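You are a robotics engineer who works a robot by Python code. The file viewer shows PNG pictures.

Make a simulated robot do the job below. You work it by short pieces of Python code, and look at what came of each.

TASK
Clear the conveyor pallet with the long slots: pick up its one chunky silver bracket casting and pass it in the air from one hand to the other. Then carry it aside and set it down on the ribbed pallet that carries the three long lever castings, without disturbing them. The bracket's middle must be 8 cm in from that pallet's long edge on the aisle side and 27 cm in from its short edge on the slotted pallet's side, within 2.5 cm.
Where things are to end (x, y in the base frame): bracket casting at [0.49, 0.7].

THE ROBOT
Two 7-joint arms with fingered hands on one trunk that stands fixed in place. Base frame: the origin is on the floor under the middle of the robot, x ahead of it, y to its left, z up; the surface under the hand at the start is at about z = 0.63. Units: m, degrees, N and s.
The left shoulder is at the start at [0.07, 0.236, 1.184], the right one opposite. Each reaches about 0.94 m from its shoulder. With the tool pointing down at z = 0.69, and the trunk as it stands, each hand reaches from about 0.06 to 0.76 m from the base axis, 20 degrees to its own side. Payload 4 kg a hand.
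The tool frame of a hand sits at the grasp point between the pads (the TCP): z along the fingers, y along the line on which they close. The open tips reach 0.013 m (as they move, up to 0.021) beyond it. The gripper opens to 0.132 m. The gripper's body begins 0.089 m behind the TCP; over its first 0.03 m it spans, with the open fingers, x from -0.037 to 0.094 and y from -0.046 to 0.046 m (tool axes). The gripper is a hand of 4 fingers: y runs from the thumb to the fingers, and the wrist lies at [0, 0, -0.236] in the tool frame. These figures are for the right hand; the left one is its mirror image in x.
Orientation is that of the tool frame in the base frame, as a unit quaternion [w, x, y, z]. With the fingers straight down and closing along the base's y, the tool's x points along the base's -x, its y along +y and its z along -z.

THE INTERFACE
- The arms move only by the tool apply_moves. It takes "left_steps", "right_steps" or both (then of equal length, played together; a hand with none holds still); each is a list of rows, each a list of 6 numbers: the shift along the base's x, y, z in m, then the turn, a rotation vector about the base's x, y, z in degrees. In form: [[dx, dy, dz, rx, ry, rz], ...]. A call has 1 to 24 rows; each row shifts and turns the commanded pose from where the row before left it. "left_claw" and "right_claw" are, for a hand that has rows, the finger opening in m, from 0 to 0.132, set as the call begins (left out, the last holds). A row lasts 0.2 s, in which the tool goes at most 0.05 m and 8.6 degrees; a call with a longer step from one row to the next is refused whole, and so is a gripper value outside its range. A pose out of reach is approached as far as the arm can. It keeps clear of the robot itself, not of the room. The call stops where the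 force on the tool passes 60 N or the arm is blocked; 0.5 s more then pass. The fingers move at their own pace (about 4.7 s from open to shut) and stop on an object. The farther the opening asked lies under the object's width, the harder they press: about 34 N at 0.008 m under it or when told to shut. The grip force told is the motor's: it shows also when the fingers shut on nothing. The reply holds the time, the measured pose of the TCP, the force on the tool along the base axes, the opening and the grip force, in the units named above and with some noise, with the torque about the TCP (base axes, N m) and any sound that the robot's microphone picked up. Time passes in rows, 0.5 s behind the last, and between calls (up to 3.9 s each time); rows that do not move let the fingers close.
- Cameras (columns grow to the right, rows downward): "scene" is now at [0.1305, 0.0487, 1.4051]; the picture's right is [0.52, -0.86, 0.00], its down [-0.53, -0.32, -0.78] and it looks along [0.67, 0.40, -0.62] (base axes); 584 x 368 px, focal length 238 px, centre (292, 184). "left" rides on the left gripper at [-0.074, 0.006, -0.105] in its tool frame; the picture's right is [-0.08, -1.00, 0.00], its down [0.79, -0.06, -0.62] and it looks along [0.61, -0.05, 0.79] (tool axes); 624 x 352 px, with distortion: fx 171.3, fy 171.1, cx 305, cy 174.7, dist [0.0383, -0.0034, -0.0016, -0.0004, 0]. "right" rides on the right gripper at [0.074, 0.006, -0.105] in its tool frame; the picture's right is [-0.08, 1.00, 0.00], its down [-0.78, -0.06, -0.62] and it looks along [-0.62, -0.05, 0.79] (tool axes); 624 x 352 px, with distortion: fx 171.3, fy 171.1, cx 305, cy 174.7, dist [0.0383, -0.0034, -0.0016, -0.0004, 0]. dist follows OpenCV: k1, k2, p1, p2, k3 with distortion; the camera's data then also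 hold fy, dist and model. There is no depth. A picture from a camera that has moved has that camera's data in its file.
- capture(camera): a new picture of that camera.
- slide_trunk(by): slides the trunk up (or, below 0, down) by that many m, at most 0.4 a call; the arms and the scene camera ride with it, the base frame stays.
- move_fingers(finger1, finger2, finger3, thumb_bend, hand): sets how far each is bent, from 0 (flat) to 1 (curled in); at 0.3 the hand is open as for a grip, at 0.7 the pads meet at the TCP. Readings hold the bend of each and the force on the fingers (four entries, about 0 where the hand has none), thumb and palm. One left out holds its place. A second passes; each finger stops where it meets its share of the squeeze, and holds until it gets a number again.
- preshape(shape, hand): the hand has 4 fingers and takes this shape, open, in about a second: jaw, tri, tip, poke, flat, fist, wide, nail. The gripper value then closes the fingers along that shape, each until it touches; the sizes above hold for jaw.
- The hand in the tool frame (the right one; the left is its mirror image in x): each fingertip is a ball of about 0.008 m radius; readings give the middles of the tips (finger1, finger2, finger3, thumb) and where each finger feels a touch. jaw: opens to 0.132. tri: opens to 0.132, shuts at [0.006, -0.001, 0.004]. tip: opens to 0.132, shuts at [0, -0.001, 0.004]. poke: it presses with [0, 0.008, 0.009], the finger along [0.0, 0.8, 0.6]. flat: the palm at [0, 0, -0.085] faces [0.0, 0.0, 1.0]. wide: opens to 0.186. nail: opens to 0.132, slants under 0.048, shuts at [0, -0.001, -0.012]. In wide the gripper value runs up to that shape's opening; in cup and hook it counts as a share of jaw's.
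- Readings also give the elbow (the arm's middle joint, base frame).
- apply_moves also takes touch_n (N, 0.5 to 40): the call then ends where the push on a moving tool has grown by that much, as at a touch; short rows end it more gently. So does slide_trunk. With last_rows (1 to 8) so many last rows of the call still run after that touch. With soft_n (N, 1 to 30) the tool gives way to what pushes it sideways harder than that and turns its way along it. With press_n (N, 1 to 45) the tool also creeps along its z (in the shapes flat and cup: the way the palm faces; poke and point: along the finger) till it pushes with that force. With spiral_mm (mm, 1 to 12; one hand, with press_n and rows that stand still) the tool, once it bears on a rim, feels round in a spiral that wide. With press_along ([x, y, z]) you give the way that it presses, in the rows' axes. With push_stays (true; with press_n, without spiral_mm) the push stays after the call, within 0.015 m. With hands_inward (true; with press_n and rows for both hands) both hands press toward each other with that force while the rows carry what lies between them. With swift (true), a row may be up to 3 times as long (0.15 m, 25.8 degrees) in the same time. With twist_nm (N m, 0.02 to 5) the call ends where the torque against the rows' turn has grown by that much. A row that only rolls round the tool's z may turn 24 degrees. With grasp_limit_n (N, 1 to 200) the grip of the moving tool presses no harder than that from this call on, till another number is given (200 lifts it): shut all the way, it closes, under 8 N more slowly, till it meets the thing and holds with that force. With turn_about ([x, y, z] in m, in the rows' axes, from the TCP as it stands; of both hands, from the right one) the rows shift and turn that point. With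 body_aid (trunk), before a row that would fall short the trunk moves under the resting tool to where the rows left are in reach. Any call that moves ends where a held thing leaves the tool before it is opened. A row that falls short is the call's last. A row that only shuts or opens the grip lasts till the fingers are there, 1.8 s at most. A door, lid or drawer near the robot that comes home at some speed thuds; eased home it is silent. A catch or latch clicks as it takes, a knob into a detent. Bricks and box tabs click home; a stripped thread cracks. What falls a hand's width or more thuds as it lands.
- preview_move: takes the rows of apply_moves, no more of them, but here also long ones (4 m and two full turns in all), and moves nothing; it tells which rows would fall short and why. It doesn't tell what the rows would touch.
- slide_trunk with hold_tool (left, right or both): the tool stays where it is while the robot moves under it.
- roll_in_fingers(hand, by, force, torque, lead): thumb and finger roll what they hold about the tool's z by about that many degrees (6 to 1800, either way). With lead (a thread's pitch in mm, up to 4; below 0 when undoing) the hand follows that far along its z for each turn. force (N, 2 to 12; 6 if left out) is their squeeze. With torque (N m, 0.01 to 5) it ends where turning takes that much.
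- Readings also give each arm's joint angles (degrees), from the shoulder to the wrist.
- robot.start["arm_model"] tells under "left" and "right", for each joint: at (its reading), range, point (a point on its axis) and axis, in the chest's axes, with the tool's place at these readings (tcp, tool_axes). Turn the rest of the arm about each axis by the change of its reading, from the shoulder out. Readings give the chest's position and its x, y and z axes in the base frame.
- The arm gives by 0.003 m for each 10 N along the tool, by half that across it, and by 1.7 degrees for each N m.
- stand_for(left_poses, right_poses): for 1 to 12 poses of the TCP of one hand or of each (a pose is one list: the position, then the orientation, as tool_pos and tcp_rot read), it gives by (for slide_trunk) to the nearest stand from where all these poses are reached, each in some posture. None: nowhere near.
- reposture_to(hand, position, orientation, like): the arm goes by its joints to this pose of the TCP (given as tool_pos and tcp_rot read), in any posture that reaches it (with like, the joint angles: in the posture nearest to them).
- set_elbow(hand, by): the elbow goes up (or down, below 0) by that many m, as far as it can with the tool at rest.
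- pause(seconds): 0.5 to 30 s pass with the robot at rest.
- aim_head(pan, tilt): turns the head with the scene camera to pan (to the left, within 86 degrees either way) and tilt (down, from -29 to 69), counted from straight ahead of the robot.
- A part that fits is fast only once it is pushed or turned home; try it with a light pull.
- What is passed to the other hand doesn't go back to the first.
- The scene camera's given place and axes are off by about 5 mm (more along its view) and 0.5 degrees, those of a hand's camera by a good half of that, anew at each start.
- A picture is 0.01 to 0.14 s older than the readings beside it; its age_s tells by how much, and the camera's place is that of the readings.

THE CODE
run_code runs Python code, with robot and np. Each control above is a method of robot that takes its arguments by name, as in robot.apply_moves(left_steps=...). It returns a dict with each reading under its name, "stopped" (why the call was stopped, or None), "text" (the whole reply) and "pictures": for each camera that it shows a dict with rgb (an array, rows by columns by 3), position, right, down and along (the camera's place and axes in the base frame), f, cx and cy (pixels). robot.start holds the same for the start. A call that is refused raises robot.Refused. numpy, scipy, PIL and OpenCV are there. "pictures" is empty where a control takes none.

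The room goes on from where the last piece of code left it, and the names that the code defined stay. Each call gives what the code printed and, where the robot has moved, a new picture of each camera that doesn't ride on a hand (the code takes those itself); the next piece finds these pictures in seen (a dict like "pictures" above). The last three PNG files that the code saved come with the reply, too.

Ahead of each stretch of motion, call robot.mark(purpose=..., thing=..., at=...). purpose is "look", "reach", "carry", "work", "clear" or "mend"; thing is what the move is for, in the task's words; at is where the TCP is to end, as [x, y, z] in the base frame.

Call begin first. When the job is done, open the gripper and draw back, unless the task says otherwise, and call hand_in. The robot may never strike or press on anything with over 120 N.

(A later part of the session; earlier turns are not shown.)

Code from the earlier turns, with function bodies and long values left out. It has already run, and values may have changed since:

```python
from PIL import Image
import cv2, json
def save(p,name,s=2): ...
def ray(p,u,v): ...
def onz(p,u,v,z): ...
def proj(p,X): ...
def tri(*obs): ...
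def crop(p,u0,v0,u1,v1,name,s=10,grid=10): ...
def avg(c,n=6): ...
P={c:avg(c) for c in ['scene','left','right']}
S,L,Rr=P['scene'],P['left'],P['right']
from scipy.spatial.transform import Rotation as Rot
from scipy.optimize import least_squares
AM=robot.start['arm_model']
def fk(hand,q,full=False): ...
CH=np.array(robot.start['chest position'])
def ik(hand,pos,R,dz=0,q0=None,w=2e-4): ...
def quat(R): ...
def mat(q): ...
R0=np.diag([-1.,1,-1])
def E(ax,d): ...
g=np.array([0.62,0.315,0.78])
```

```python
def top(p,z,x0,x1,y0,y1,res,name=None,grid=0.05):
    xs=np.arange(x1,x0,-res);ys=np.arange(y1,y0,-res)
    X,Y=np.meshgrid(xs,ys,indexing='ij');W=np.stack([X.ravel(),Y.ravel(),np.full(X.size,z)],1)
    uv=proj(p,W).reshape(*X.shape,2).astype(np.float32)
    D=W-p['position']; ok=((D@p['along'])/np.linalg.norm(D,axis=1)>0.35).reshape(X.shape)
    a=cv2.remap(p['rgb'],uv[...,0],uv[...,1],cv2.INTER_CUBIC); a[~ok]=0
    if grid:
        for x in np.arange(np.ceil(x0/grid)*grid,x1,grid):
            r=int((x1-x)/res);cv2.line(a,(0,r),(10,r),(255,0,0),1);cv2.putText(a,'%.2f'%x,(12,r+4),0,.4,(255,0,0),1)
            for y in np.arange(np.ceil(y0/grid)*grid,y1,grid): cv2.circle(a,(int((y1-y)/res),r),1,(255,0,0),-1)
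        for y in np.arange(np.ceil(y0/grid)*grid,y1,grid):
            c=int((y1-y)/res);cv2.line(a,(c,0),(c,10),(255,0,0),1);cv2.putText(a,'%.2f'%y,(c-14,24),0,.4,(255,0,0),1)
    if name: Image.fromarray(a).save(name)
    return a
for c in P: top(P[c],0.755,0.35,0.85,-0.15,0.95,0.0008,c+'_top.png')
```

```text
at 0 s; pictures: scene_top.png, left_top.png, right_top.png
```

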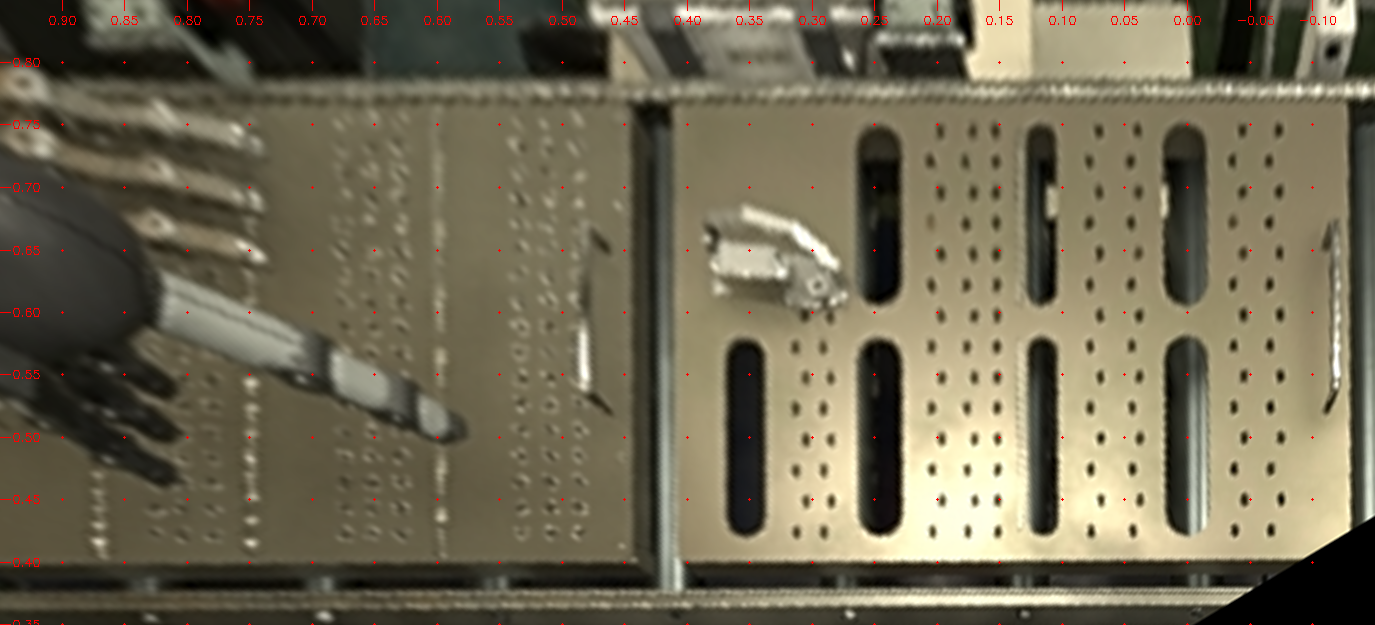

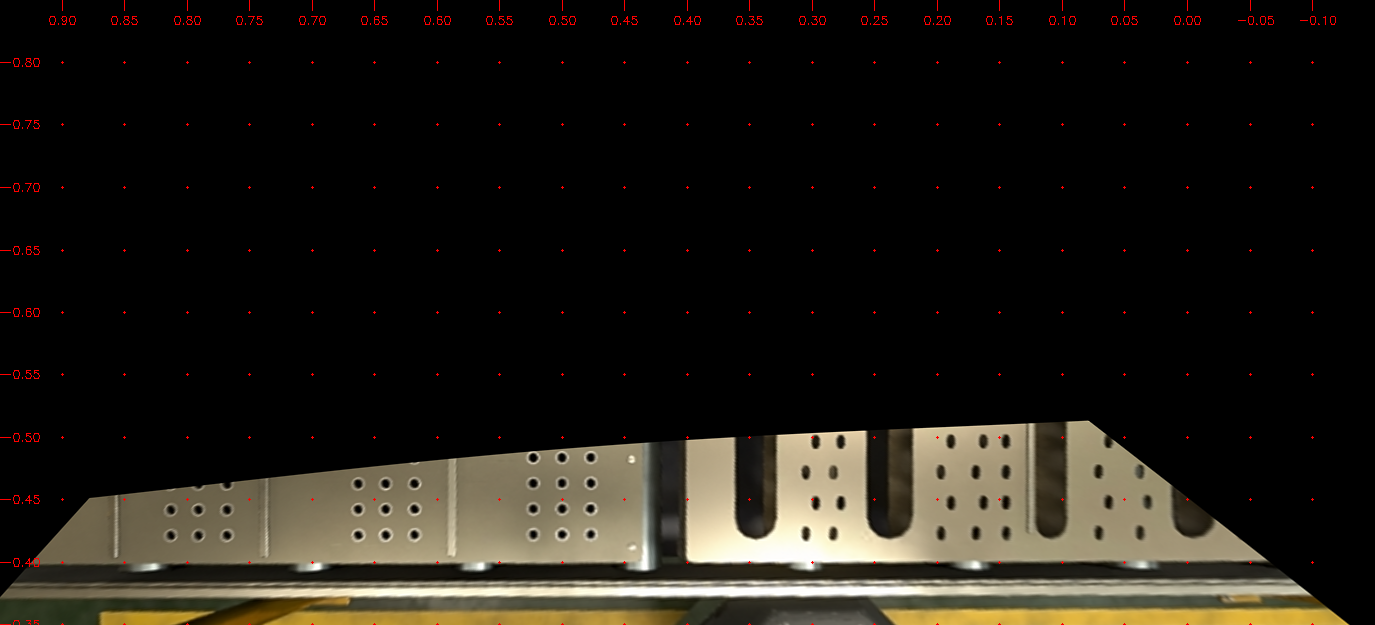

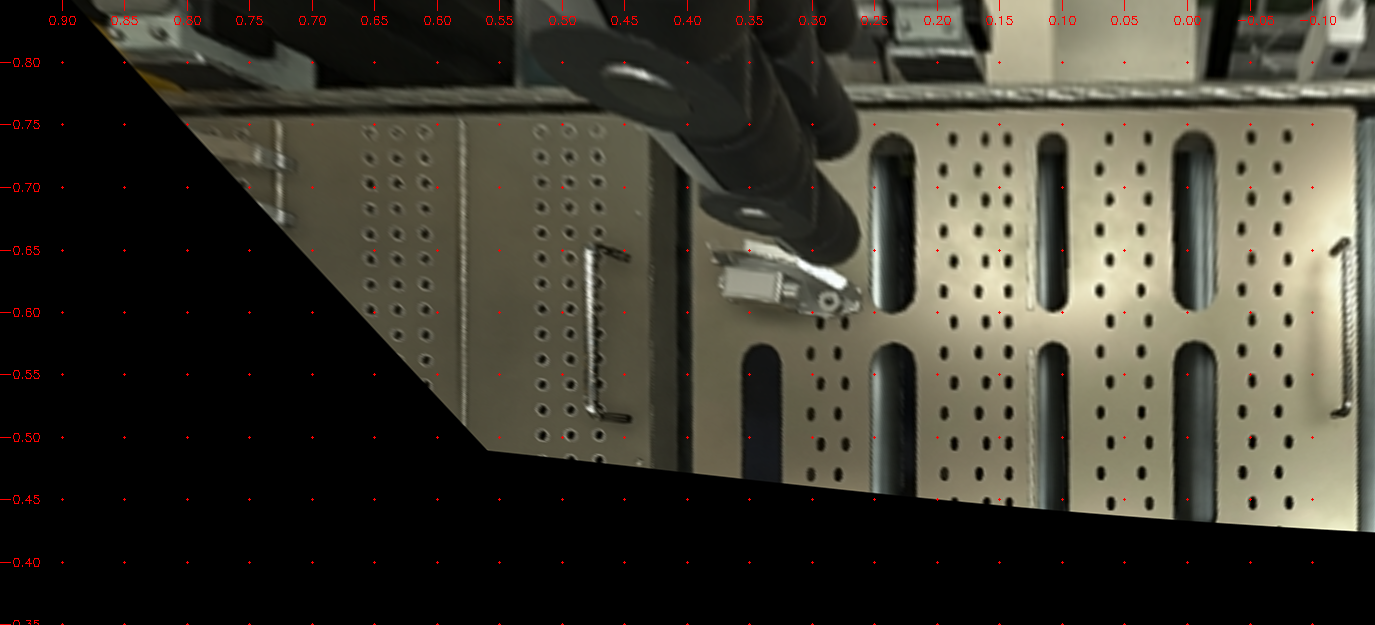

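```python
from scipy import ndimage as ndi
def holes(p,z=0.755,box=(0.41,0.76,-0.1,0.32),res=0.0006):
    x0,x1,y0,y1=box
    a=top(p,z,x0,x1,y0,y1,res,grid=0).astype(float).mean(2)
    valid=ndi.binary_erosion(a>0.5,iterations=10)
    bg=ndi.grey_closing(a,size=(31,31)); d=(bg-a)/(bg+1)
    lab,n=ndi.label((d>0.3)&(bg>60)); out=[]
    for i,s in enumerate(ndi.find_objects(lab)):
        m=lab==i+1; h=(s[0].stop-s[0].start)*res; w=(s[1].stop-s[1].start)*res
        if 0.006<h<0.016 and 0.0035<w<0.011 and valid[m].all():
            r,c=ndi.center_of_mass((d-0.25)*m); out.append([x1-r*res,y1-c*res,z])
    out=np.array(out); return out,proj(p,out)
H={c:holes(P[c]) for c in P}
print({c:len(H[c][0]) for c in H})
off={'scene':np.array([0.005,0.01,0]),'left':np.array([0,0.003,0]),'right':np.zeros(3)}
pts=[];obs=[]
for c in ['right','left','scene']:
    for X,uv in zip(*H[c]):
        Y=X-off[c]
        d=[np.linalg.norm(Y-q) for q in pts]
        if d and min(d)<0.007: j=int(np.argmin(d))
        else: pts.append(Y); j=len(pts)-1
        obs.append((c,P[c],j,uv))
def corr(p,e):
    B=np.stack([p['right'],p['down'],p['along']],1)
    q=dict(p); q['position']=p['position']+B@e[:3]; B2=B@Rot.from_rotvec(e[3:]).as_matrix()
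    q['right'],q['down'],q['along']=B2.T; return q
cams=['scene','left','right']; sig={'scene':np.r_[.004,.004,.006,[np.radians(.4)]*3],'left':np.r_[.002,.002,.003,[np.radians(.22)]*3]};sig['right']=sig['left']
def BA(obs,pts):
    groups={}
    for c,p,j,uv in obs: groups.setdefault(id(p),[c,p,[],[]]); groups[id(p)][2].append(j); groups[id(p)][3].append(uv)
    def f(x):
        e={c:x[6*i:6*i+6] for i,c in enumerate(cams)}; XY=x[19:].reshape(-1,2); X=np.c_[XY,np.full(len(XY),x[18])]
        r=[e[c]/sig[c] for c in cams]
        for c,p,J,U in groups.values(): r.append(((proj(corr(p,e[c]),X[J])-np.array(U))/0.3).ravel())
        return np.concatenate(r)
    s=least_squares(f,np.r_[np.zeros(18),0.755,np.array(pts)[:,:2].ravel()],loss='soft_l1',x_scale=0.003)
    x=s.x; print('z',x[18],'rms',np.sqrt(np.mean(s.fun[18:]**2))*.3)
    return {c:x[6*i:6*i+6] for i,c in enumerate(cams)},x[18],np.c_[x[19:].reshape(-1,2),np.full(len(pts),x[18])]
ERR,ZP,HP=BA(obs,pts)
for c in cams: print(c,ERR[c][:3].round(4),np.degrees(ERR[c][3:]).round(2))
S,L,Rr=[corr(P[c],ERR[c]) for c in cams]
np.set_printoptions(precision=4,suppress=True)
print('ribbed corner',tri((S,229,261),(L,332.5,82)))
print('hole',tri((S,303.5,231.8),(Rr,420.5,96)))
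print('pallet hole a',tri((S,297.6,235.4),(Rr,426.6,87.2)))
print('block corner near-right',tri((S,296.5,227),(Rr,440,94)))
print('block corner far-right',tri((S,299.5,223),(Rr,435,105)))
print('block corner near-left',tri((S,285.5,221),(Rr,460,94.5)))
print('block corner far-left',tri((S,290,217.5),(Rr,454,105)))
print('wall top',tri((S,297.5,215.5),(Rr,443.5,113.5)))
print('wall mid',tri((S,305,221.5),(Rr,427,110)))
print('wall end',tri((S,309.5,230.5),(Rr,413,103)))
print('foot near-left',tri((S,284,223.7),(Rr,457.8,93)))
print('tip',tri((S,308,236),(Rr,410,96)))
print('plate near',tri((S,296,232),(Rr,433,91)))
a=top(S,0.775,0.57,0.68,0.24,0.39,0.0002,grid=0.01);b=top(Rr,0.775,0.57,0.68,0.24,0.39,0.0002,grid=0.01)
Image.fromarray(np.hstack([a,b])).save('a.png')
```

```text
{'scene': 107, 'left': 24, 'right': 85}
z 0.7532754045645744 rms 0.033549705951626776
scene [0.0006 0.0054 0.0015] [-0.12  0.31 -0.15]
left [-0.0001  0.0002  0.0011] [-0.03 -0.06 -0.04]
right [ 0.0003  0.0013 -0.0009] [0.01 0.1  0.12]
ribbed corner (array([0.3995, 0.4349, 0.7475]), [0.0009, 0.0009])
hole (array([0.6061, 0.282 , 0.7696]), [0.0008, 0.0008])
pallet hole a (array([0.5931, 0.2975, 0.7548]), [0.0006, 0.0006])
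block corner near-right (array([0.5996, 0.307 , 0.788 ]), [0.001, 0.001])
block corner far-right (array([0.6222, 0.3079, 0.7854]), [0.0006, 0.0006])
block corner near-left (array([0.6079, 0.3554, 0.7803]), [0.0006, 0.0006])
block corner far-left (array([0.6267, 0.3485, 0.7854]), [0.0002, 0.0002])
wall top (array([0.6384, 0.325 , 0.7977]), [0.0002, 0.0002])
wall mid (array([0.6285, 0.2896, 0.7956]), [0.0007, 0.0007])
wall end (array([0.6166, 0.2654, 0.777 ]), [0.0001, 0.0001])
foot near-left (array([0.6096, 0.3633, 0.7616]), [0.0002, 0.0002])
tip (array([0.6068, 0.2648, 0.7586]), [0.0002, 0.0002])
plate near (array([0.5999, 0.3086, 0.7608]), [0.0009, 0.0009])
at 0 s; pictures: a.png
```

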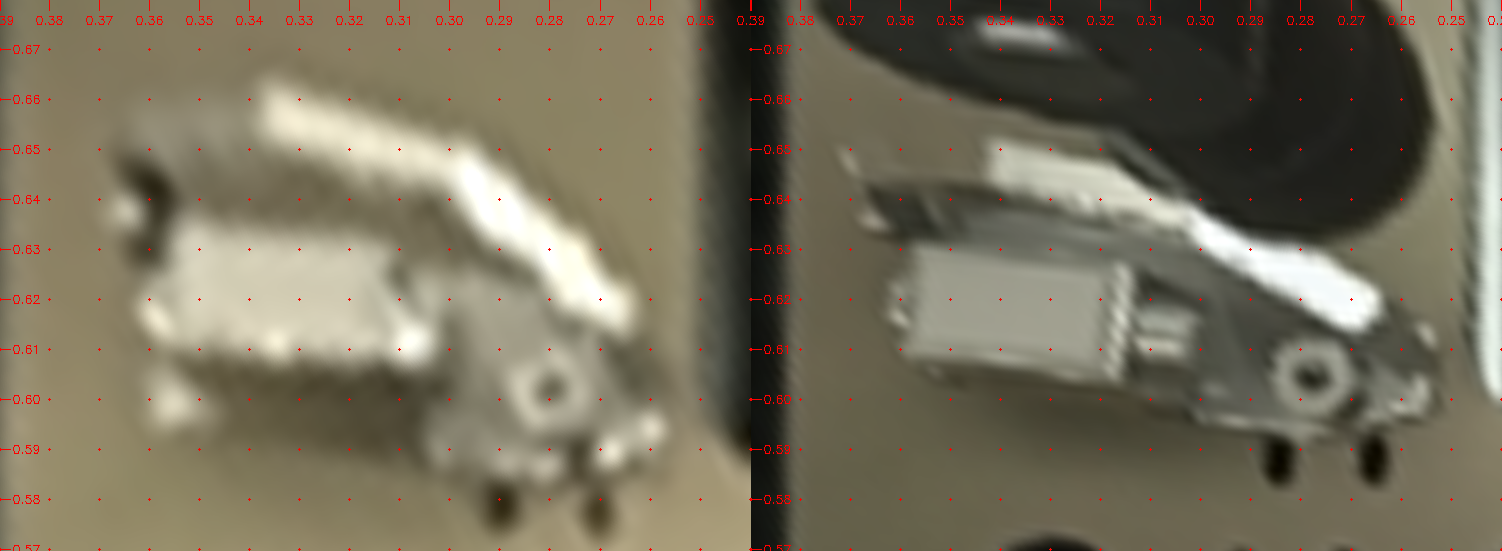

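```python
def ikm(hand,pos,R,dz):
    m=AM[hand]; lo,hi=np.array(m['range']).T
    q0=ik(hand,pos,R,dz)[0]; q0=np.clip(q0,lo+.5,hi-.5)
    def f(q):
        p,Rq=fk(hand,q)
        return np.r_[(p+CH+[0,0,dz]-pos)*30,Rot.from_matrix(Rq@R.T).as_rotvec()*6,0.02*np.exp(-(q-lo)/10),0.02*np.exp(-(hi-q)/10)]
    s=least_squares(f,q0,bounds=(lo,hi)); r=f(s.x)
    return s.x.round(0),round(float(np.linalg.norm(r[:3])/30),4),(fk(hand,s.x,True)[2][3]+CH+[0,0,dz]).round(2)
for tilt in (38,42,46):
    R=E('z',-11)@E('x',tilt)@E('z',-90)@R0
    for dz in (-.12,-.16,-.2):
        print(tilt,dz,'grasp',ikm('right',np.array([0.62,0.31,0.778]),R,dz),'pre',ikm('right',np.array([0.61,0.26,0.86]),R,dz))
for dz in (-.16,):
  for yaw in (0,-11,-25):
    hp=np.array([0.5,0.1,0.88])
    print('pass',yaw,ikm('right',hp,E('z',yaw)@E('x',42)@E('z',-90)@R0,dz),ikm('left',hp+[0,.035,0],E('z',yaw)@E('x',-25)@E('z',90)@R0,dz))
  print('place',ikm('left',np.array([.46,.70,.775]),E('z',90)@E('x',-25)@E('z',90)@R0,dz))
```

```text
38 -0.12 grasp (array([ 86., -20., -91.,  35., -52.,  12., 160.]), 0.0, array([ 0.38, -0.08,  1.04])) pre (array([ 86.,  -9., -70.,  52., -68.,  -3., 157.]), 0.0, array([ 0.41, -0.15,  1.05]))
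38 -0.16 grasp (array([ 90., -20., -88.,  36., -56.,  12., 160.]), 0.0, array([ 0.39, -0.09,  1.02])) pre (array([ 90., -10., -69.,  51., -70.,  -0., 160.]), 0.0, array([ 0.41, -0.15,  1.04]))
38 -0.2 grasp (array([ 94., -20., -86.,  35., -59.,  14., 161.]), 0.0, array([ 0.38, -0.08,  1.01])) pre (array([ 96., -11., -70.,  48., -72.,   4., 161.]), 0.0, array([ 0.4 , -0.14,  1.03]))
42 -0.12 grasp (array([ 82., -16., -83.,  41., -52.,   5., 155.]), 0.0, array([ 0.39, -0.11,  1.02])) pre (array([ 81.,  -6., -66.,  57., -66.,  -6., 156.]), 0.0, array([ 0.41, -0.17,  1.02]))
42 -0.16 grasp (array([ 85., -16., -79.,  42., -56.,   5., 156.]), 0.0, array([ 0.39, -0.11,  1.  ])) pre (array([ 86.,  -7., -65.,  56., -69.,  -4., 158.]), 0.0, array([ 0.41, -0.16,  1.01]))
42 -0.2 grasp (array([ 88., -16., -77.,  42., -59.,   5., 157.]), 0.0, array([ 0.4 , -0.11,  0.98])) pre (array([ 91.,  -8., -65.,  54., -71.,  -1., 160.]), 0.0, array([ 0.41, -0.16,  1.  ]))
46 -0.12 grasp (array([ 78., -13., -78.,  46., -50.,   2., 152.]), 0.0, array([ 0.4 , -0.13,  1.  ])) pre (array([ 77.,  -4., -62.,  61., -64.,  -9., 154.]), 0.0, array([ 0.41, -0.18,  1.  ]))
46 -0.16 grasp (array([ 80., -12., -75.,  47., -54.,   0., 153.]), 0.0, array([ 0.4 , -0.13,  0.98])) pre (array([ 81.,  -5., -61.,  61., -67.,  -7., 157.]), 0.0, array([ 0.41, -0.18,  0.99]))
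46 -0.2 grasp (array([ 84., -13., -72.,  47., -58.,   0., 155.]), 0.0, array([ 0.4 , -0.13,  0.96])) pre (array([ 86.,  -6., -60.,  59., -70.,  -5., 159.]), 0.0, array([ 0.41, -0.17,  0.98]))
pass 0 (array([ 82.,  23., -62., 102., -75.,   7., 169.]), 0.0, array([ 0.4 , -0.35,  0.99])) (array([-48., 134.,  58., 112., -53.,  36., -15.]), 0.0, array([0.28, 0.47, 1.19]))
pass -11 (array([ 71.,  19., -48., 104., -84.,  -6., 172.]), 0.0083, array([ 0.39, -0.33,  0.93])) (array([-50., 137.,  59., 107., -56.,  41., -29.]), 0.0, array([0.29, 0.45, 1.19]))
pass -25 (array([ 59.,  18., -39., 110., -84., -19., 172.]), 0.025, array([ 0.37, -0.32,  0.87])) (array([-53., 141.,  61., 101., -62.,  47., -47.]), 0.0, array([0.31, 0.43, 1.19]))
place (array([ -66.,  147.,  -38.,  124.,  -84., -115., -172.]), 0.0926, array([0.34, 0.44, 1.12]))
at 0 s; pictures: none, as the robot has not moved
```

```python
rng=np.random.default_rng(0)
def ikm(hand,pos,R,dz,q0=None,n=6):
    m=AM[hand]; lo,hi=np.array(m['range']).T
    def f(q):
        p,Rq=fk(hand,q)
        return np.r_[(p+CH+[0,0,dz]-pos)*30,Rot.from_matrix(Rq@R.T).as_rotvec()*6,0.02*np.exp(-(q-lo)/12),0.02*np.exp(-(hi-q)/12)]
    best=None
    for k in range(n):
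        q=np.array(m['at'] if q0 is None else q0,float) if k==0 else lo+(hi-lo)*rng.uniform(.2,.8,7)
        s=least_squares(f,np.clip(q,lo+.5,hi-.5),bounds=(lo,hi),max_nfev=60)
        if best is None or s.cost<best.cost: best=s
    s=best; r=f(s.x)
    return s.x.round(0),round(float(np.linalg.norm(r[:3])/30),4),(fk(hand,s.x,True)[2][3]+CH+[0,0,dz]).round(2)
dz=-.13
for hp in ([0.58,0.2,0.88],[0.55,0.22,0.86],[0.6,0.15,0.88]):
  for yaw in (0,-11):
    hp=np.array(hp)
    print('pass',hp,yaw,ikm('right',hp,E('z',yaw)@E('x',42)@E('z',-90)@R0,dz,[86,-9,-70,52,-68,-3,157],1),ikm('left',hp+[0,.035,0],E('z',yaw)@E('x',-25)@E('z',90)@R0,dz,n=1))
for yaw in (0,45,90,120):
    R=E('z',yaw)@E('x',-25)@E('z',90)@R0
    print('place',yaw,ikm('left',np.array([.46,.70,.775]),R,dz,[0,110,0,80,-60,20,20],3),robot.stand_for(left_poses=[[.46,.70,.775]+quat(R)])['text'])
```

```text
pass [0.58 0.2  0.88] 0 (array([ 88.,   5., -74.,  70., -66.,  10., 157.]), 0.0, array([ 0.42, -0.24,  1.05])) (array([-51., 136.,  46.,  91., -53.,  45., -36.]), 0.0, array([0.29, 0.46, 1.21]))
pass [0.58 0.2  0.88] -11 (array([ 79.,   4., -60.,  76., -74.,  -9., 164.]), 0.0, array([ 0.42, -0.23,  1.  ])) (array([-53., 140.,  47.,  85., -58.,  50., -51.]), 0.0, array([0.31, 0.44, 1.21]))
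pass [0.55 0.22 0.86] 0 (array([ 83.,   4., -70.,  75., -68.,   3., 159.]), 0.0, array([ 0.42, -0.23,  1.02])) (array([-47., 132.,  41.,  98., -50.,  42., -36.]), 0.0, array([0.27, 0.48, 1.21]))
pass [0.55 0.22 0.86] -11 (array([ 74.,   2., -58.,  81., -75., -16., 166.]), 0.0, array([ 0.41, -0.22,  0.97])) (array([-50., 135.,  42.,  93., -54.,  47., -49.]), 0.0, array([0.28, 0.47, 1.21]))
pass [0.6  0.15 0.88] 0 (array([ 90.,  12., -78.,  72., -65.,  16., 155.]), 0.0, array([ 0.42, -0.27,  1.06])) (array([-56., 142.,  52.,  88., -53.,  43., -32.]), 0.0, array([0.32, 0.43, 1.2 ]))
pass [0.6  0.15 0.88] -11 (array([ 81.,  11., -64.,  79., -72.,  -2., 163.]), 0.0, array([ 0.41, -0.28,  1.01])) (array([-58., 146.,  53.,  81., -58.,  49., -47.]), 0.0, array([0.33, 0.41, 1.2 ]))
place 0 (array([-65., 122.,  -7.,  38.,   1.,  87., -53.]), 0.0, array([0.25, 0.53, 1.1 ])) by: None
place 45 (array([-31., 112.,  -9.,  62., -37.,  55., -42.]), 0.0, array([0.16, 0.56, 1.15])) by: -0.2
place 90 (array([ 16., 104., -36.,  84., -47.,  18.,  -2.]), 0.0, array([0.07, 0.58, 1.13])) by: -0.1
place 120 (array([  6., 109., -29.,  93., -46.,   4.,  35.]), 0.0, array([0.09, 0.57, 1.15])) by: 0.0
at 0 s; pictures: scene
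```

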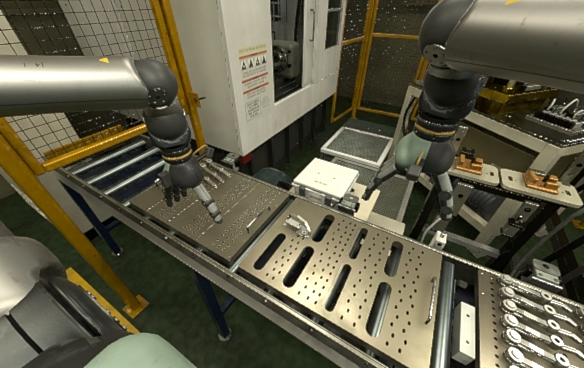

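```python
from scipy.spatial.transform import Slerp
last=robot.start
def pose(h,r=None):
    r=r or last; return np.array(r[h+'_tool_pos']),mat(r[h+'_tcp_rot'])
def rows(p0,Ra,p1,Rb,n,ctrl=(),rot_end=1.0,ease=0.7):
    from math import comb
    C=[np.array(c,float) for c in (p0,*ctrl,p1)]; k=len(C)-1
    t=np.linspace(0,1,n+1); s=(1-ease)*t+ease*(3*t**2-2*t**3)
    Ps=np.array([sum(comb(k,i)*u**i*(1-u)**(k-i)*C[i] for i in range(k+1)) for u in s])
    rv=Rot.from_matrix(Rb@Ra.T).as_rotvec(degrees=True)
    tr=np.clip(t/rot_end,0,1); sr=(1-ease)*tr+ease*(3*tr**2-2*tr**3)
    return np.c_[np.diff(Ps,axis=0),np.diff(sr)[:,None]*rv].tolist()
def show(r,hs=('left','right')):
    global last; last=r
    print('t',r['time'],'stopped',r['stopped'])
    for h in hs:
        print(h,{k[len(h)+1:]:v for k,v in r.items() if k.startswith(h+'_')})
    ex={k:v for k,v in r.items() if k not in robot.start and not k.startswith(('left_','right_'))}
    if ex: print(ex)
pre=np.array([0.612,0.27,0.85]); Rg=E('z',-11)@E('x',42)@E('z',-90)@R0
robot.mark(purpose='reach',thing='bracket casting',at=pre.tolist())
show(robot.slide_trunk(by=-0.13))
p0,Ra=pose('right')
rw=rows(p0,Ra,pre,Rg,18,ctrl=[[0.585,0.16,0.91]])
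print(np.abs(np.linalg.norm(np.array(rw)[:,3:],axis=1)).max())
print(robot.preview_move(right_steps=rw)['text'])
```

```text
t 2.2 stopped None
left {'tool_pos': [0.3821, 0.4812, 0.8484], 'tcp_rot': [-0.002, 0.0, 1.0, -0.001], 'contact_force': [0.1, 0.4, -0.3], 'moment': [-0.02, -0.01, -0.02], 'gripper_width': 0.132, 'finger_force': 0.2, 'shape': 'jaw', 'bend': [0.3, 0.3, 0.3, 0.3], 'finger forces': [0.0, 0.0, 0.0, 0.1, 0.0, 0.0], 'fingertips': [[-0.0239, 0.0736, 0.0055], [-0.0008, 0.0749, 0.0052], [0.0229, 0.074, 0.0046], [0.0002, -0.0756, 0.0038]], 'joint angles': [-0.6, 114.8, 1.1, 117.8, -78.2, 22.0, -149.5], 'elbow': [0.1024, 0.549, 1.2005]}
right {'tool_pos': [0.5579, 0.0311, 0.9435], 'tcp_rot': [-0.001, 0.001, 1.0, -0.002], 'contact_force': [-0.6, 0.1, 0.0], 'moment': [0.0, 0.03, 0.02], 'gripper_width': 0.1322, 'finger_force': 0.1, 'shape': 'jaw', 'bend': [0.3, 0.3, 0.3, 0.3], 'finger forces': [0.0, 0.0, 0.0, 0.1, 0.1, 0.1], 'fingertips': [[0.0221, 0.074, 0.005], [0.0004, 0.074, 0.0047], [-0.0231, 0.0739, 0.0049], [-0.0005, -0.0751, 0.0026]], 'joint angles': [124.8, -2.7, -110.2, 68.3, -84.2, 40.0, 66.8], 'elbow': [0.3612, -0.188, 1.2415]}
8.00569731477392
every row is in reach
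right fingertips at the last pose, as now bent (base frame): [[0.688, 0.275, 0.862], [0.685, 0.258, 0.846], [0.682, 0.242, 0.831], [0.539, 0.286, 0.846]]
at 2 s; pictures: scene
```

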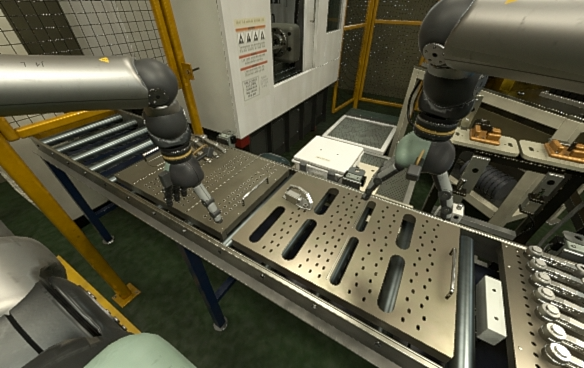

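```python
P2={c:avg(c) for c in cams}
show(robot.apply_moves(right_steps=rw,right_claw=0.085),['right'])
P3={c:avg(c) for c in ['scene','right']}
save(P3['right'],'right.png')
crop(P2['scene'],270,172,330,222,'a.png',16)
u,v=proj(corr(P2['right'],ERR['right']),[0.62,0.315,0.775])[0].astype(int)
crop(P2['right'],u-55,v-40,u+55,v+40,'b.png',10)
```

```text
t 6.9 stopped None
right {'tool_pos': [0.6118, 0.2701, 0.8497], 'tcp_rot': [-0.226, 0.721, 0.593, 0.276], 'contact_force': [0.5, 0.2, 0.6], 'moment': [0.04, -0.02, 0.02], 'gripper_width': 0.0832, 'finger_force': 0.0, 'shape': 'jaw', 'bend': [0.45, 0.45, 0.45, 0.45], 'finger forces': [0.0, 0.0, 0.1, 0.0, 0.1, 0.0], 'fingertips': [[0.0239, 0.0503, 0.0046], [-0.0004, 0.0501, 0.005], [-0.0238, 0.0507, 0.0051], [0.0, -0.0521, 0.0028]], 'joint angles': [89.0, -5.0, -81.0, 59.9, -56.6, 5.0, 166.0], 'elbow': [0.4129, -0.1751, 1.0526]}
{"right joints allow a turn about the tool's z of": [40.0, -360.0]}
at 7 s; pictures: scene, right.png, a.png, b.png
```

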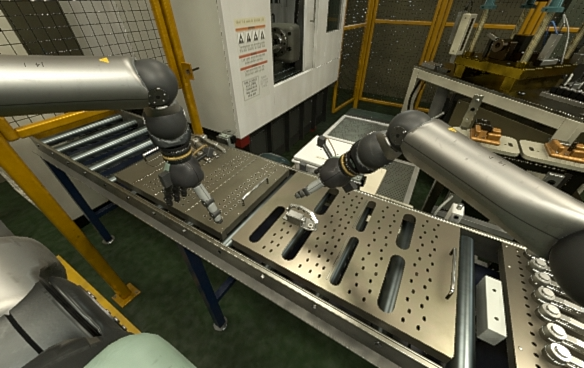

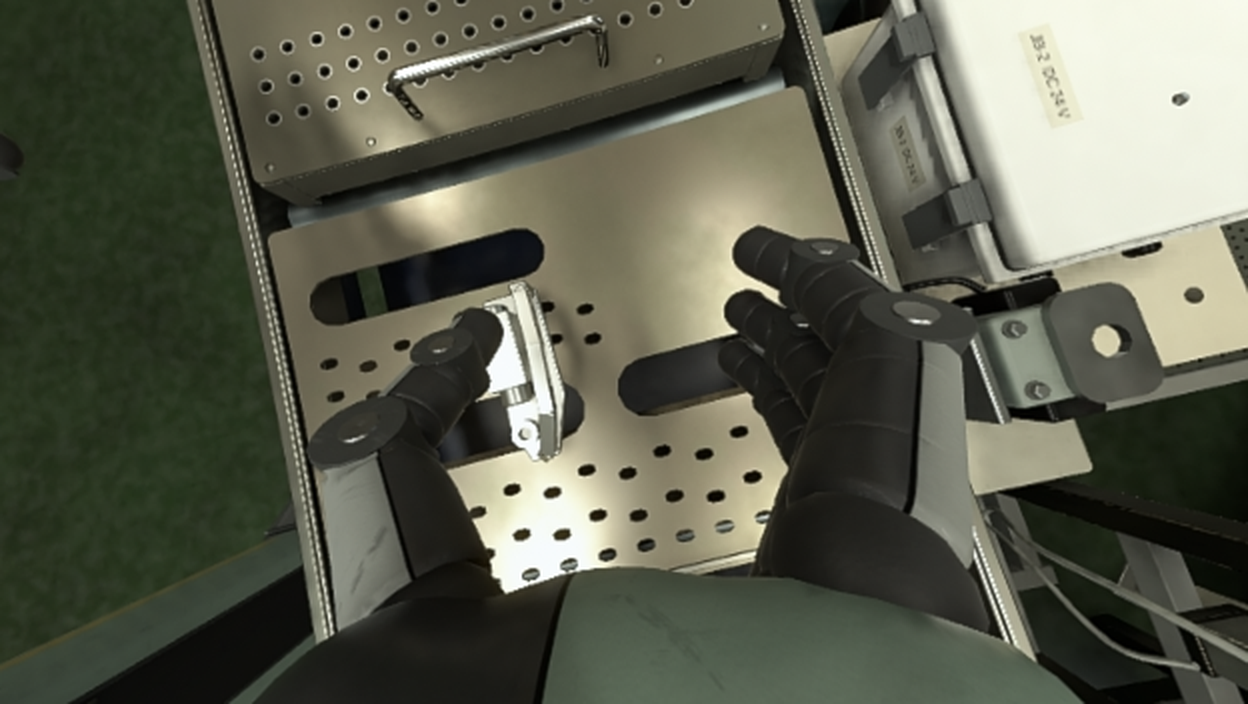

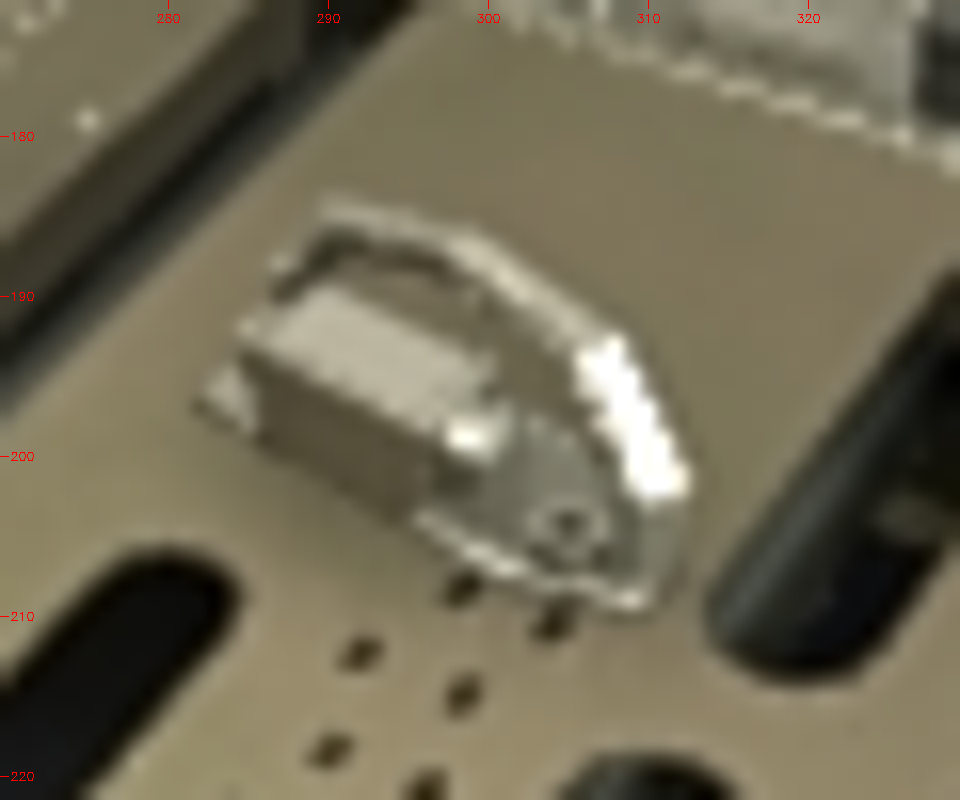

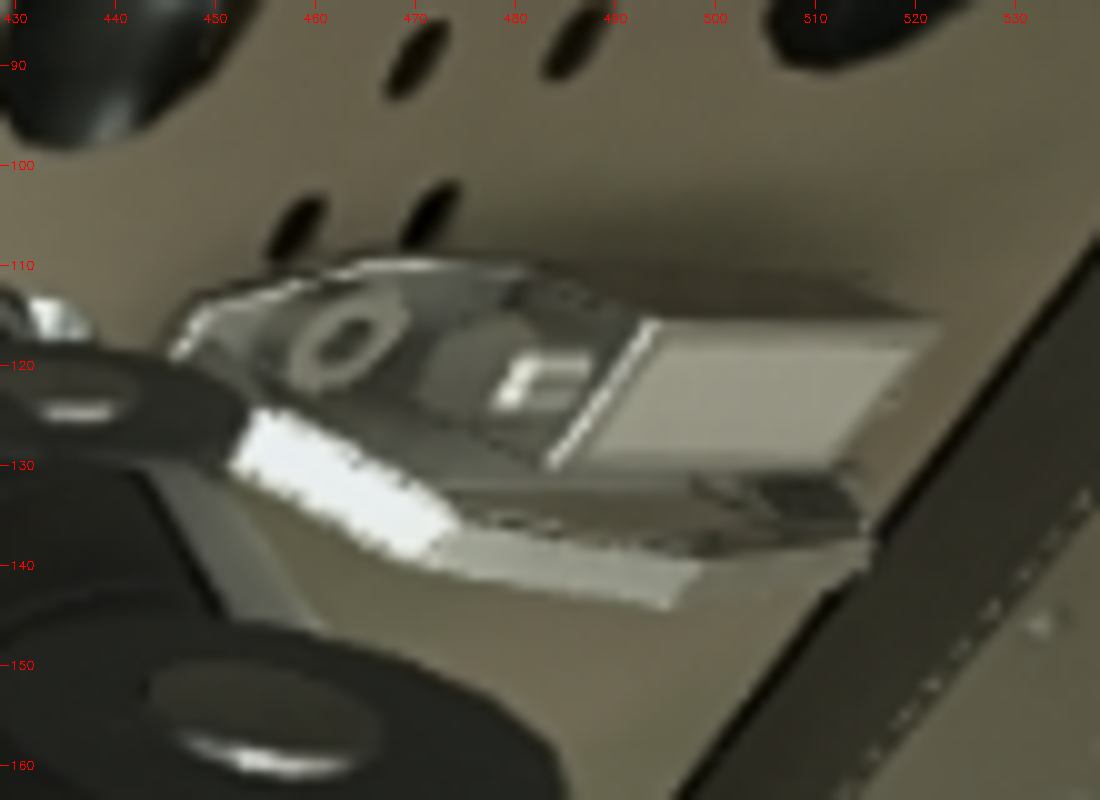

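```python
print(last['text'])
P3={c:avg(c) for c in ['scene','right']}
S3,R3=corr(P3['scene'],ERR['scene']),corr(P3['right'],ERR['right'])
S2,R2=corr(P2['scene'],ERR['scene']),corr(P2['right'],ERR['right'])
crop(S3,272,192,332,242,'a.png',16)
crop(R3,215,130,305,240,'b.png',10)
a=top(S3,0.775,0.49,0.61,0.19,0.34,0.0002,grid=0.01);b=top(R3,0.775,0.49,0.61,0.19,0.34,0.0002,grid=0.01)
Image.fromarray(np.hstack([a,b])).save('c.png')
print(R3['position'])
```

```text
time: 6.9
left_tool_pos: [0.3835, 0.4813, 0.8484]
left_tcp_rot: [-0.002, 0.0, 1.0, -0.001]
left_contact_force: [-0.1, 1.0, -0.3]
left_moment: [-0.04, 0.04, -0.03]
left_gripper_width: 0.132
left_finger_force: 0.0
left_shape: jaw
left_bend: [0.3, 0.3, 0.3, 0.3]
left_finger forces: [0.0, 0.1, 0.0, 0.0, 0.1, 0.0]
left_fingertips: [[-0.0239, 0.0736, 0.0055], [-0.0008, 0.0749, 0.0052], [0.0229, 0.074, 0.0046], [0.0002, -0.0756, 0.0038]]
left_joint angles: [-0.6, 114.8, 1.1, 117.9, -78.2, 21.9, -149.4]
left_elbow: [0.1043, 0.552, 1.2012]
right_tool_pos: [0.6118, 0.2701, 0.8497]
right_tcp_rot: [-0.226, 0.721, 0.593, 0.276]
right_contact_force: [0.5, 0.2, 0.6]
right_moment: [0.04, -0.02, 0.02]
right_gripper_width: 0.0832
right_finger_force: 0.0
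right_shape: jaw
right_bend: [0.45, 0.45, 0.45, 0.45]
right_finger forces: [0.0, 0.0, 0.1, 0.0, 0.1, 0.0]
right_fingertips: [[0.0239, 0.0503, 0.0046], [-0.0004, 0.0501, 0.005], [-0.0238, 0.0507, 0.0051], [0.0, -0.0521, 0.0028]]
right_joint angles: [89.0, -5.0, -81.0, 59.9, -56.6, 5.0, 166.0]
right_elbow: [0.4129, -0.1751, 1.0526]
right joints allow a turn about the tool's z of: [40.0, -360.0]
trunk travel left (down, up): [-0.533, 0.407]
chest position: [0.0039, 0.003, 1.0542]
chest axes: [[1.0, 0.0, -0.0033], [0.0, 1.0, -0.0022], [0.0033, 0.0022, 1.0]]
head pan, tilt: [31.0, 38.2]
[0.6142 0.2527 0.9762]
at 7 s; pictures: a.png, b.png, c.png
```

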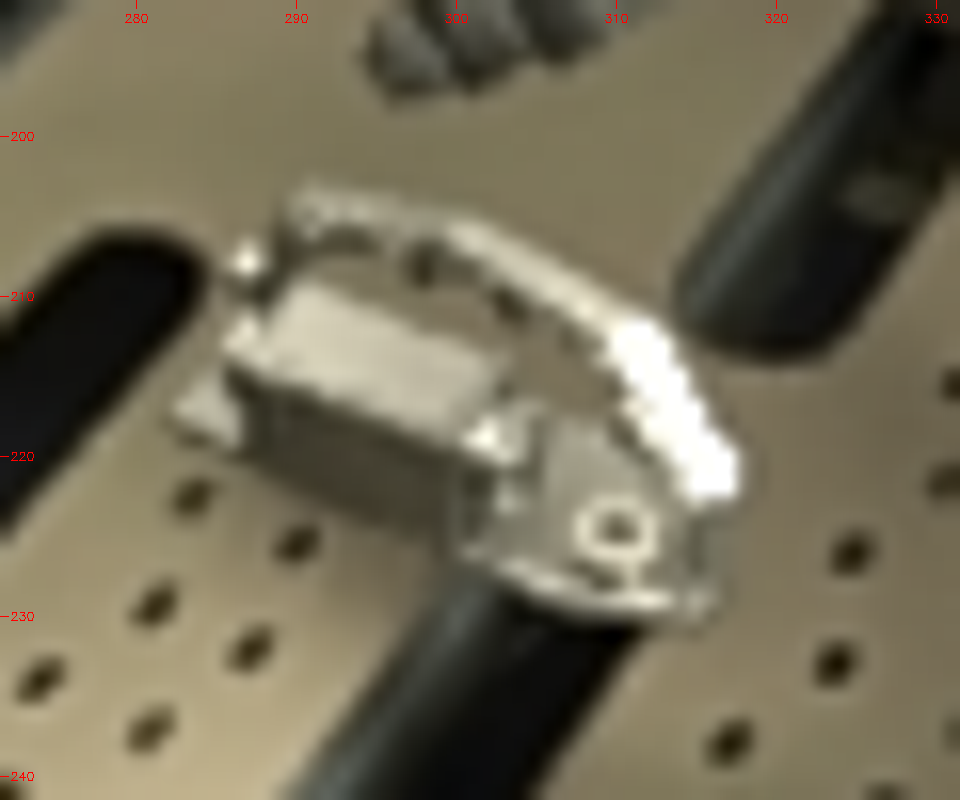

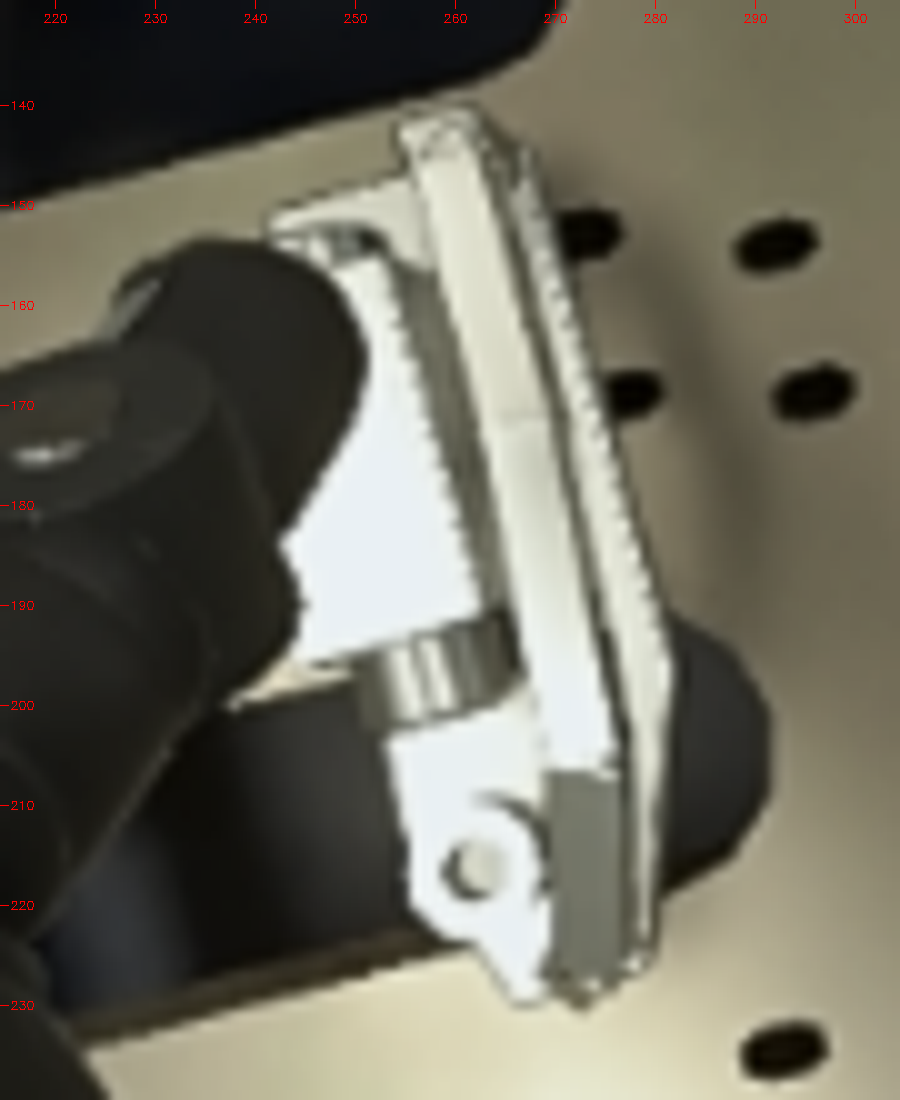

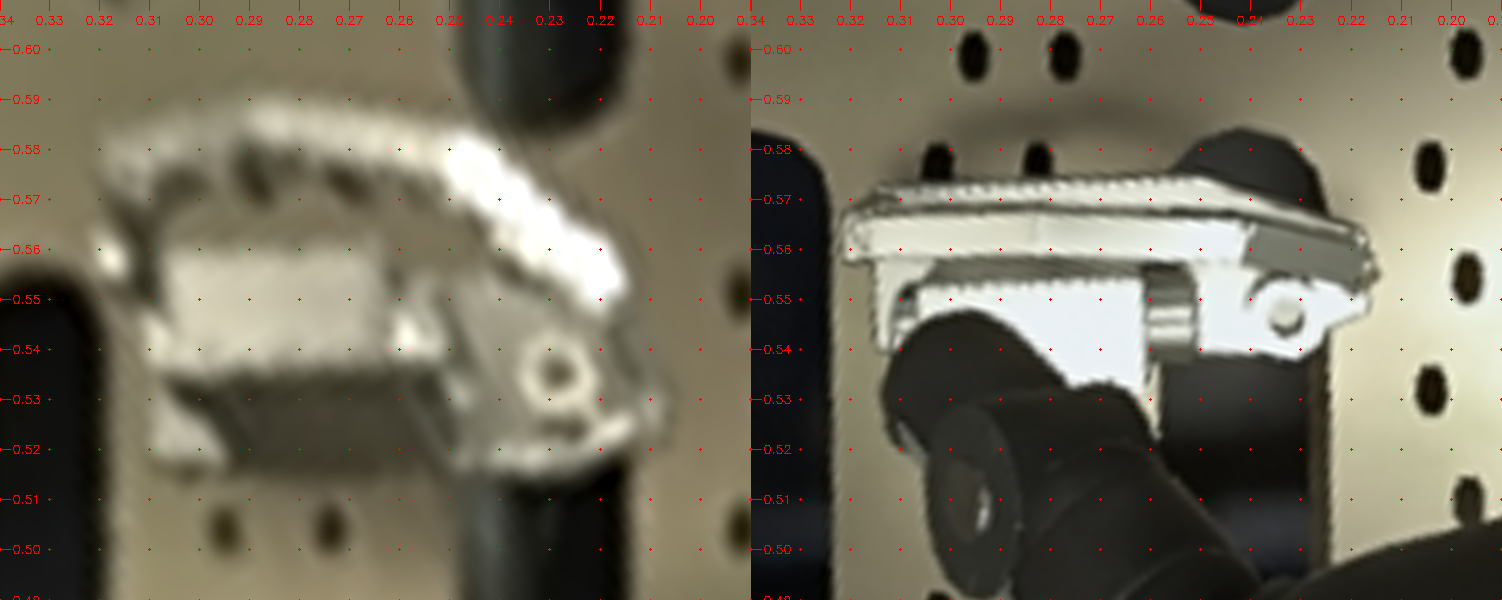

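```python
def addobs(c,p,box):
    q=corr(p,ERR[c]); X,uv=holes(q,ZP,box); n=0
    for Y,u in zip(X,uv):
        d=np.linalg.norm(HP-Y,axis=1); j=int(d.argmin())
        if d[j]<0.004: obs.append((c,p,j,u)); n+=1
    print(c,len(X),n)
for c in cams: addobs(c,P2[c],(0.41,0.76,-0.1,0.32))
for c in P3: addobs(c,P3[c],(0.41,0.76,-0.1,0.32))
ERR,ZP,HP=BA(obs,list(HP))
for c in cams: print(c,ERR[c][:3].round(4),np.degrees(ERR[c][3:]).round(2))
S3,R3=corr(P3['scene'],ERR['scene']),corr(P3['right'],ERR['right'])
for n,a,b in [('hole',(310,224.4),(262,216.3)),('wall bend R near',(309.5,214),(268.7,206.3)),('wall bend R far',(312,211.5),(276.3,205)),('wall bend L',(300.5,206.5),(266,171)),('wall end R',(316,222),(273,229)),('wall end L',(290.5,204.5),(258.5,144)),('block far R',(303,214.3),(262.5,190.7)),('block far L',(290.3,209.2),(252.5,155)),('block near R bottom',(300,225.5),(238,200)),('plate near L',(282,217),(241,151.5))]:
    print(n,tri((S3,*a),(R3,*b)))
for n,a,z in [('block near R top',(299.5,218.7),.784),('block near L top',(287,213.7),.784),('block near bottom',(293,222.7),ZP)]: print(n,onz(S3,*a,z))
for n,a,z in [('flange far R',(281.5,195),ZP+.008),('flange far L',(267,145),ZP+.008),('flange end',(280,225),ZP+.008),('tip',(267,230),ZP+.008)]: print(n,onz(R3,*a,z))
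```

```text
scene 108 104
left 6 6
right 60 59
scene 100 97
right 24 19
z 0.7548836037640465 rms 0.10043348477518671
scene [-0.      0.0025  0.0063] [-0.05  0.46  0.23]
left [-0.0015  0.0011 -0.0025] [ 0.71 -0.47  0.08]
right [-0.     -0.0005  0.0005] [-0.38  0.31  0.7 ]
hole (array([0.5452, 0.2338, 0.7696]), [0.0, 0.0])
wall bend R near (array([0.5617, 0.2447, 0.7905]), [0.0003, 0.0003])
wall bend R far (array([0.5711, 0.243 , 0.7932]), [0.0009, 0.0009])
wall bend L (array([0.5702, 0.28  , 0.7958]), [0.0014, 0.0014])
wall end R (array([0.556 , 0.2191, 0.7774]), [0.0017, 0.0017])
wall end L (array([0.5681, 0.312 , 0.7902]), [0.0014, 0.0014])
block far R (array([0.5574, 0.2628, 0.7837]), [0.0001, 0.0001])
block far L (array([0.5565, 0.3046, 0.7839]), [0.0003, 0.0003])
block near R bottom (array([0.5243, 0.2573, 0.7731]), [0.0029, 0.0029])
plate near L (array([0.5361, 0.3199, 0.7611]), [0.0006, 0.0006])
block near R top [0.5372 0.2631 0.784 ]
block near L top [0.536 0.303 0.784]
block near bottom [0.5382 0.2844 0.7549]
flange far R [0.5729 0.2523 0.7629]
flange far L [0.571  0.3179 0.7629]
flange end [0.562  0.2173 0.7629]
tip [0.545  0.2155 0.7629]
at 7 s; pictures: none, as the robot has not moved
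```

```python
Rg=E('x',42)@E('z',-90)@R0
g=np.array([0.5545,0.2503,0.770])
pr,Rr_=pose('right'); pl,Rl_=pose('left')
for hp in ([0.5545,0.20,0.87],):
  hp=np.array(hp)
  for tl in (15,22,30):
    Rl=E('x',-tl)@E('z',90)@R0; lp=hp+[0,0.049,0.006]
    lpre=lp-0.09*Rl[:,2]+[0,0.02,0]
    a=rows(pr,Rr_,hp,Rg,14)+[[0]*6]*8
    b=rows(pl,Rl_,lpre,Rl,14)+rows(lpre,Rl,lp,Rl,8)
    print(hp,tl,robot.preview_move(right_steps=a,left_steps=b)['text'])
print(robot.preview_move(right_steps=rows(pr,Rr_,g,Rg,12,ctrl=[[0.5545,0.25,0.85],[0.5545,0.25,0.83]]))['text'])
```

```text
[0.5545 0.2    0.87  ] 15 every row is in reach
left fingertips at the last pose, as now bent (base frame): [[0.479, 0.27, 0.865], [0.479, 0.248, 0.871], [0.479, 0.225, 0.877], [0.629, 0.248, 0.872]]
right fingertips at the last pose, as now bent (base frame): [[0.604, 0.22, 0.882], [0.605, 0.203, 0.866], [0.605, 0.186, 0.851], [0.503, 0.201, 0.868]]
[0.5545 0.2    0.87  ] 22 every row is in reach
left fingertips at the last pose, as now bent (base frame): [[0.479, 0.269, 0.863], [0.479, 0.248, 0.872], [0.479, 0.226, 0.88], [0.629, 0.248, 0.872]]
right fingertips at the last pose, as now bent (base frame): [[0.604, 0.22, 0.882], [0.605, 0.203, 0.866], [0.605, 0.186, 0.851], [0.503, 0.201, 0.868]]
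[0.5545 0.2    0.87  ] 30 every row is in reach
left fingertips at the last pose, as now bent (base frame): [[0.479, 0.267, 0.86], [0.479, 0.247, 0.872], [0.479, 0.227, 0.883], [0.629, 0.247, 0.872]]
right fingertips at the last pose, as now bent (base frame): [[0.604, 0.22, 0.882], [0.605, 0.203, 0.866], [0.605, 0.186, 0.851], [0.503, 0.201, 0.868]]
every row is in reach
right fingertips at the last pose, as now bent (base frame): [[0.604, 0.27, 0.782], [0.604, 0.253, 0.766], [0.604, 0.236, 0.751], [0.502, 0.251, 0.767]]
at 7 s; pictures: scene
```

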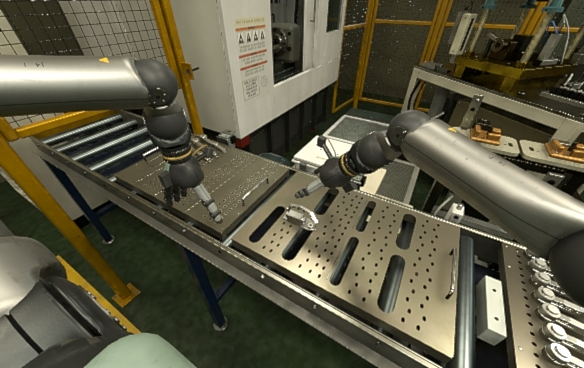

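```python
robot.mark(purpose='reach',thing='bracket casting',at=g.tolist())
show(robot.preshape(shape='tri',hand='right'),['right'])
pr,Rr_=pose('right')
mid=np.array([0.5545,0.2503,0.812])
show(robot.apply_moves(right_steps=rows(pr,Rr_,mid,Rg,7,ctrl=[[0.56,0.252,0.845]]),right_claw=0.075),['right'])
P4={c:avg(c) for c in ['scene','right']}
S4,R4=corr(P4['scene'],ERR['scene']),corr(P4['right'],ERR['right'])
save(R4,'right.png')
crop(R4,240,90,390,260,'b.png',7)
a=top(R4,0.762,0.50,0.61,0.19,0.34,0.0002,grid=0.01);b=top(R4,0.784,0.50,0.61,0.19,0.34,0.0002,grid=0.01)
Image.fromarray(np.hstack([a,b])).save('c.png')
pr,Rr_=pose('right')
print(robot.preview_move(right_steps=rows(pr,Rr_,g,Rg,6))['text'])
```

```text
t 7.8 stopped None
right {'tool_pos': [0.6114, 0.2702, 0.8495], 'tcp_rot': [-0.227, 0.721, 0.594, 0.276], 'contact_force': [0.7, -0.3, -0.1], 'moment': [-0.02, -0.04, 0.03], 'gripper_width': 0.1314, 'finger_force': 0.1, 'shape': 'tri', 'bend': [0.3, 0.3, 0.08, 0.31], 'finger forces': [0.1, 0.0, 0.0, 0.0, 0.0, 0.0], 'fingertips': [[0.0219, 0.0738, 0.0047], [0.0003, 0.0742, 0.0051], [-0.0227, 0.0968, -0.0086], [0.0002, -0.0737, 0.0039]], 'joint angles': [89.0, -5.0, -81.0, 60.0, -56.6, 5.0, 166.0], 'elbow': [0.4114, -0.1756, 1.0542]}
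t 9.7 stopped None
right {'tool_pos': [0.5536, 0.25, 0.8109], 'tcp_rot': [-0.252, 0.662, 0.659, 0.253], 'contact_force': [0.9, -0.3, -0.5], 'moment': [0.0, -0.01, 0.02], 'gripper_width': 0.0754, 'finger_force': 0.1, 'shape': 'tri', 'bend': [0.48, 0.48, 0.01, 0.47], 'finger forces': [0.0, 0.0, 0.0, 0.0, 0.0, 0.1], 'fingertips': [[0.0229, 0.0449, 0.0051], [-0.0001, 0.0455, 0.0054], [-0.0238, 0.1007, -0.0109], [0.0003, -0.0476, 0.0037]], 'joint angles': [81.3, 0.5, -76.6, 70.7, -60.4, 3.1, 157.0], 'elbow': [0.4113, -0.2064, 1.0131]}
{"right joints allow a turn about the tool's z of": [30.0, -360.0]}
every row is in reach
right fingertips at the last pose, as now bent (base frame): [[0.601, 0.27, 0.783], [0.601, 0.253, 0.768], [0.657, 0.226, 0.765], [0.508, 0.252, 0.768]]
at 10 s; pictures: scene, right.png, b.png, c.png
```

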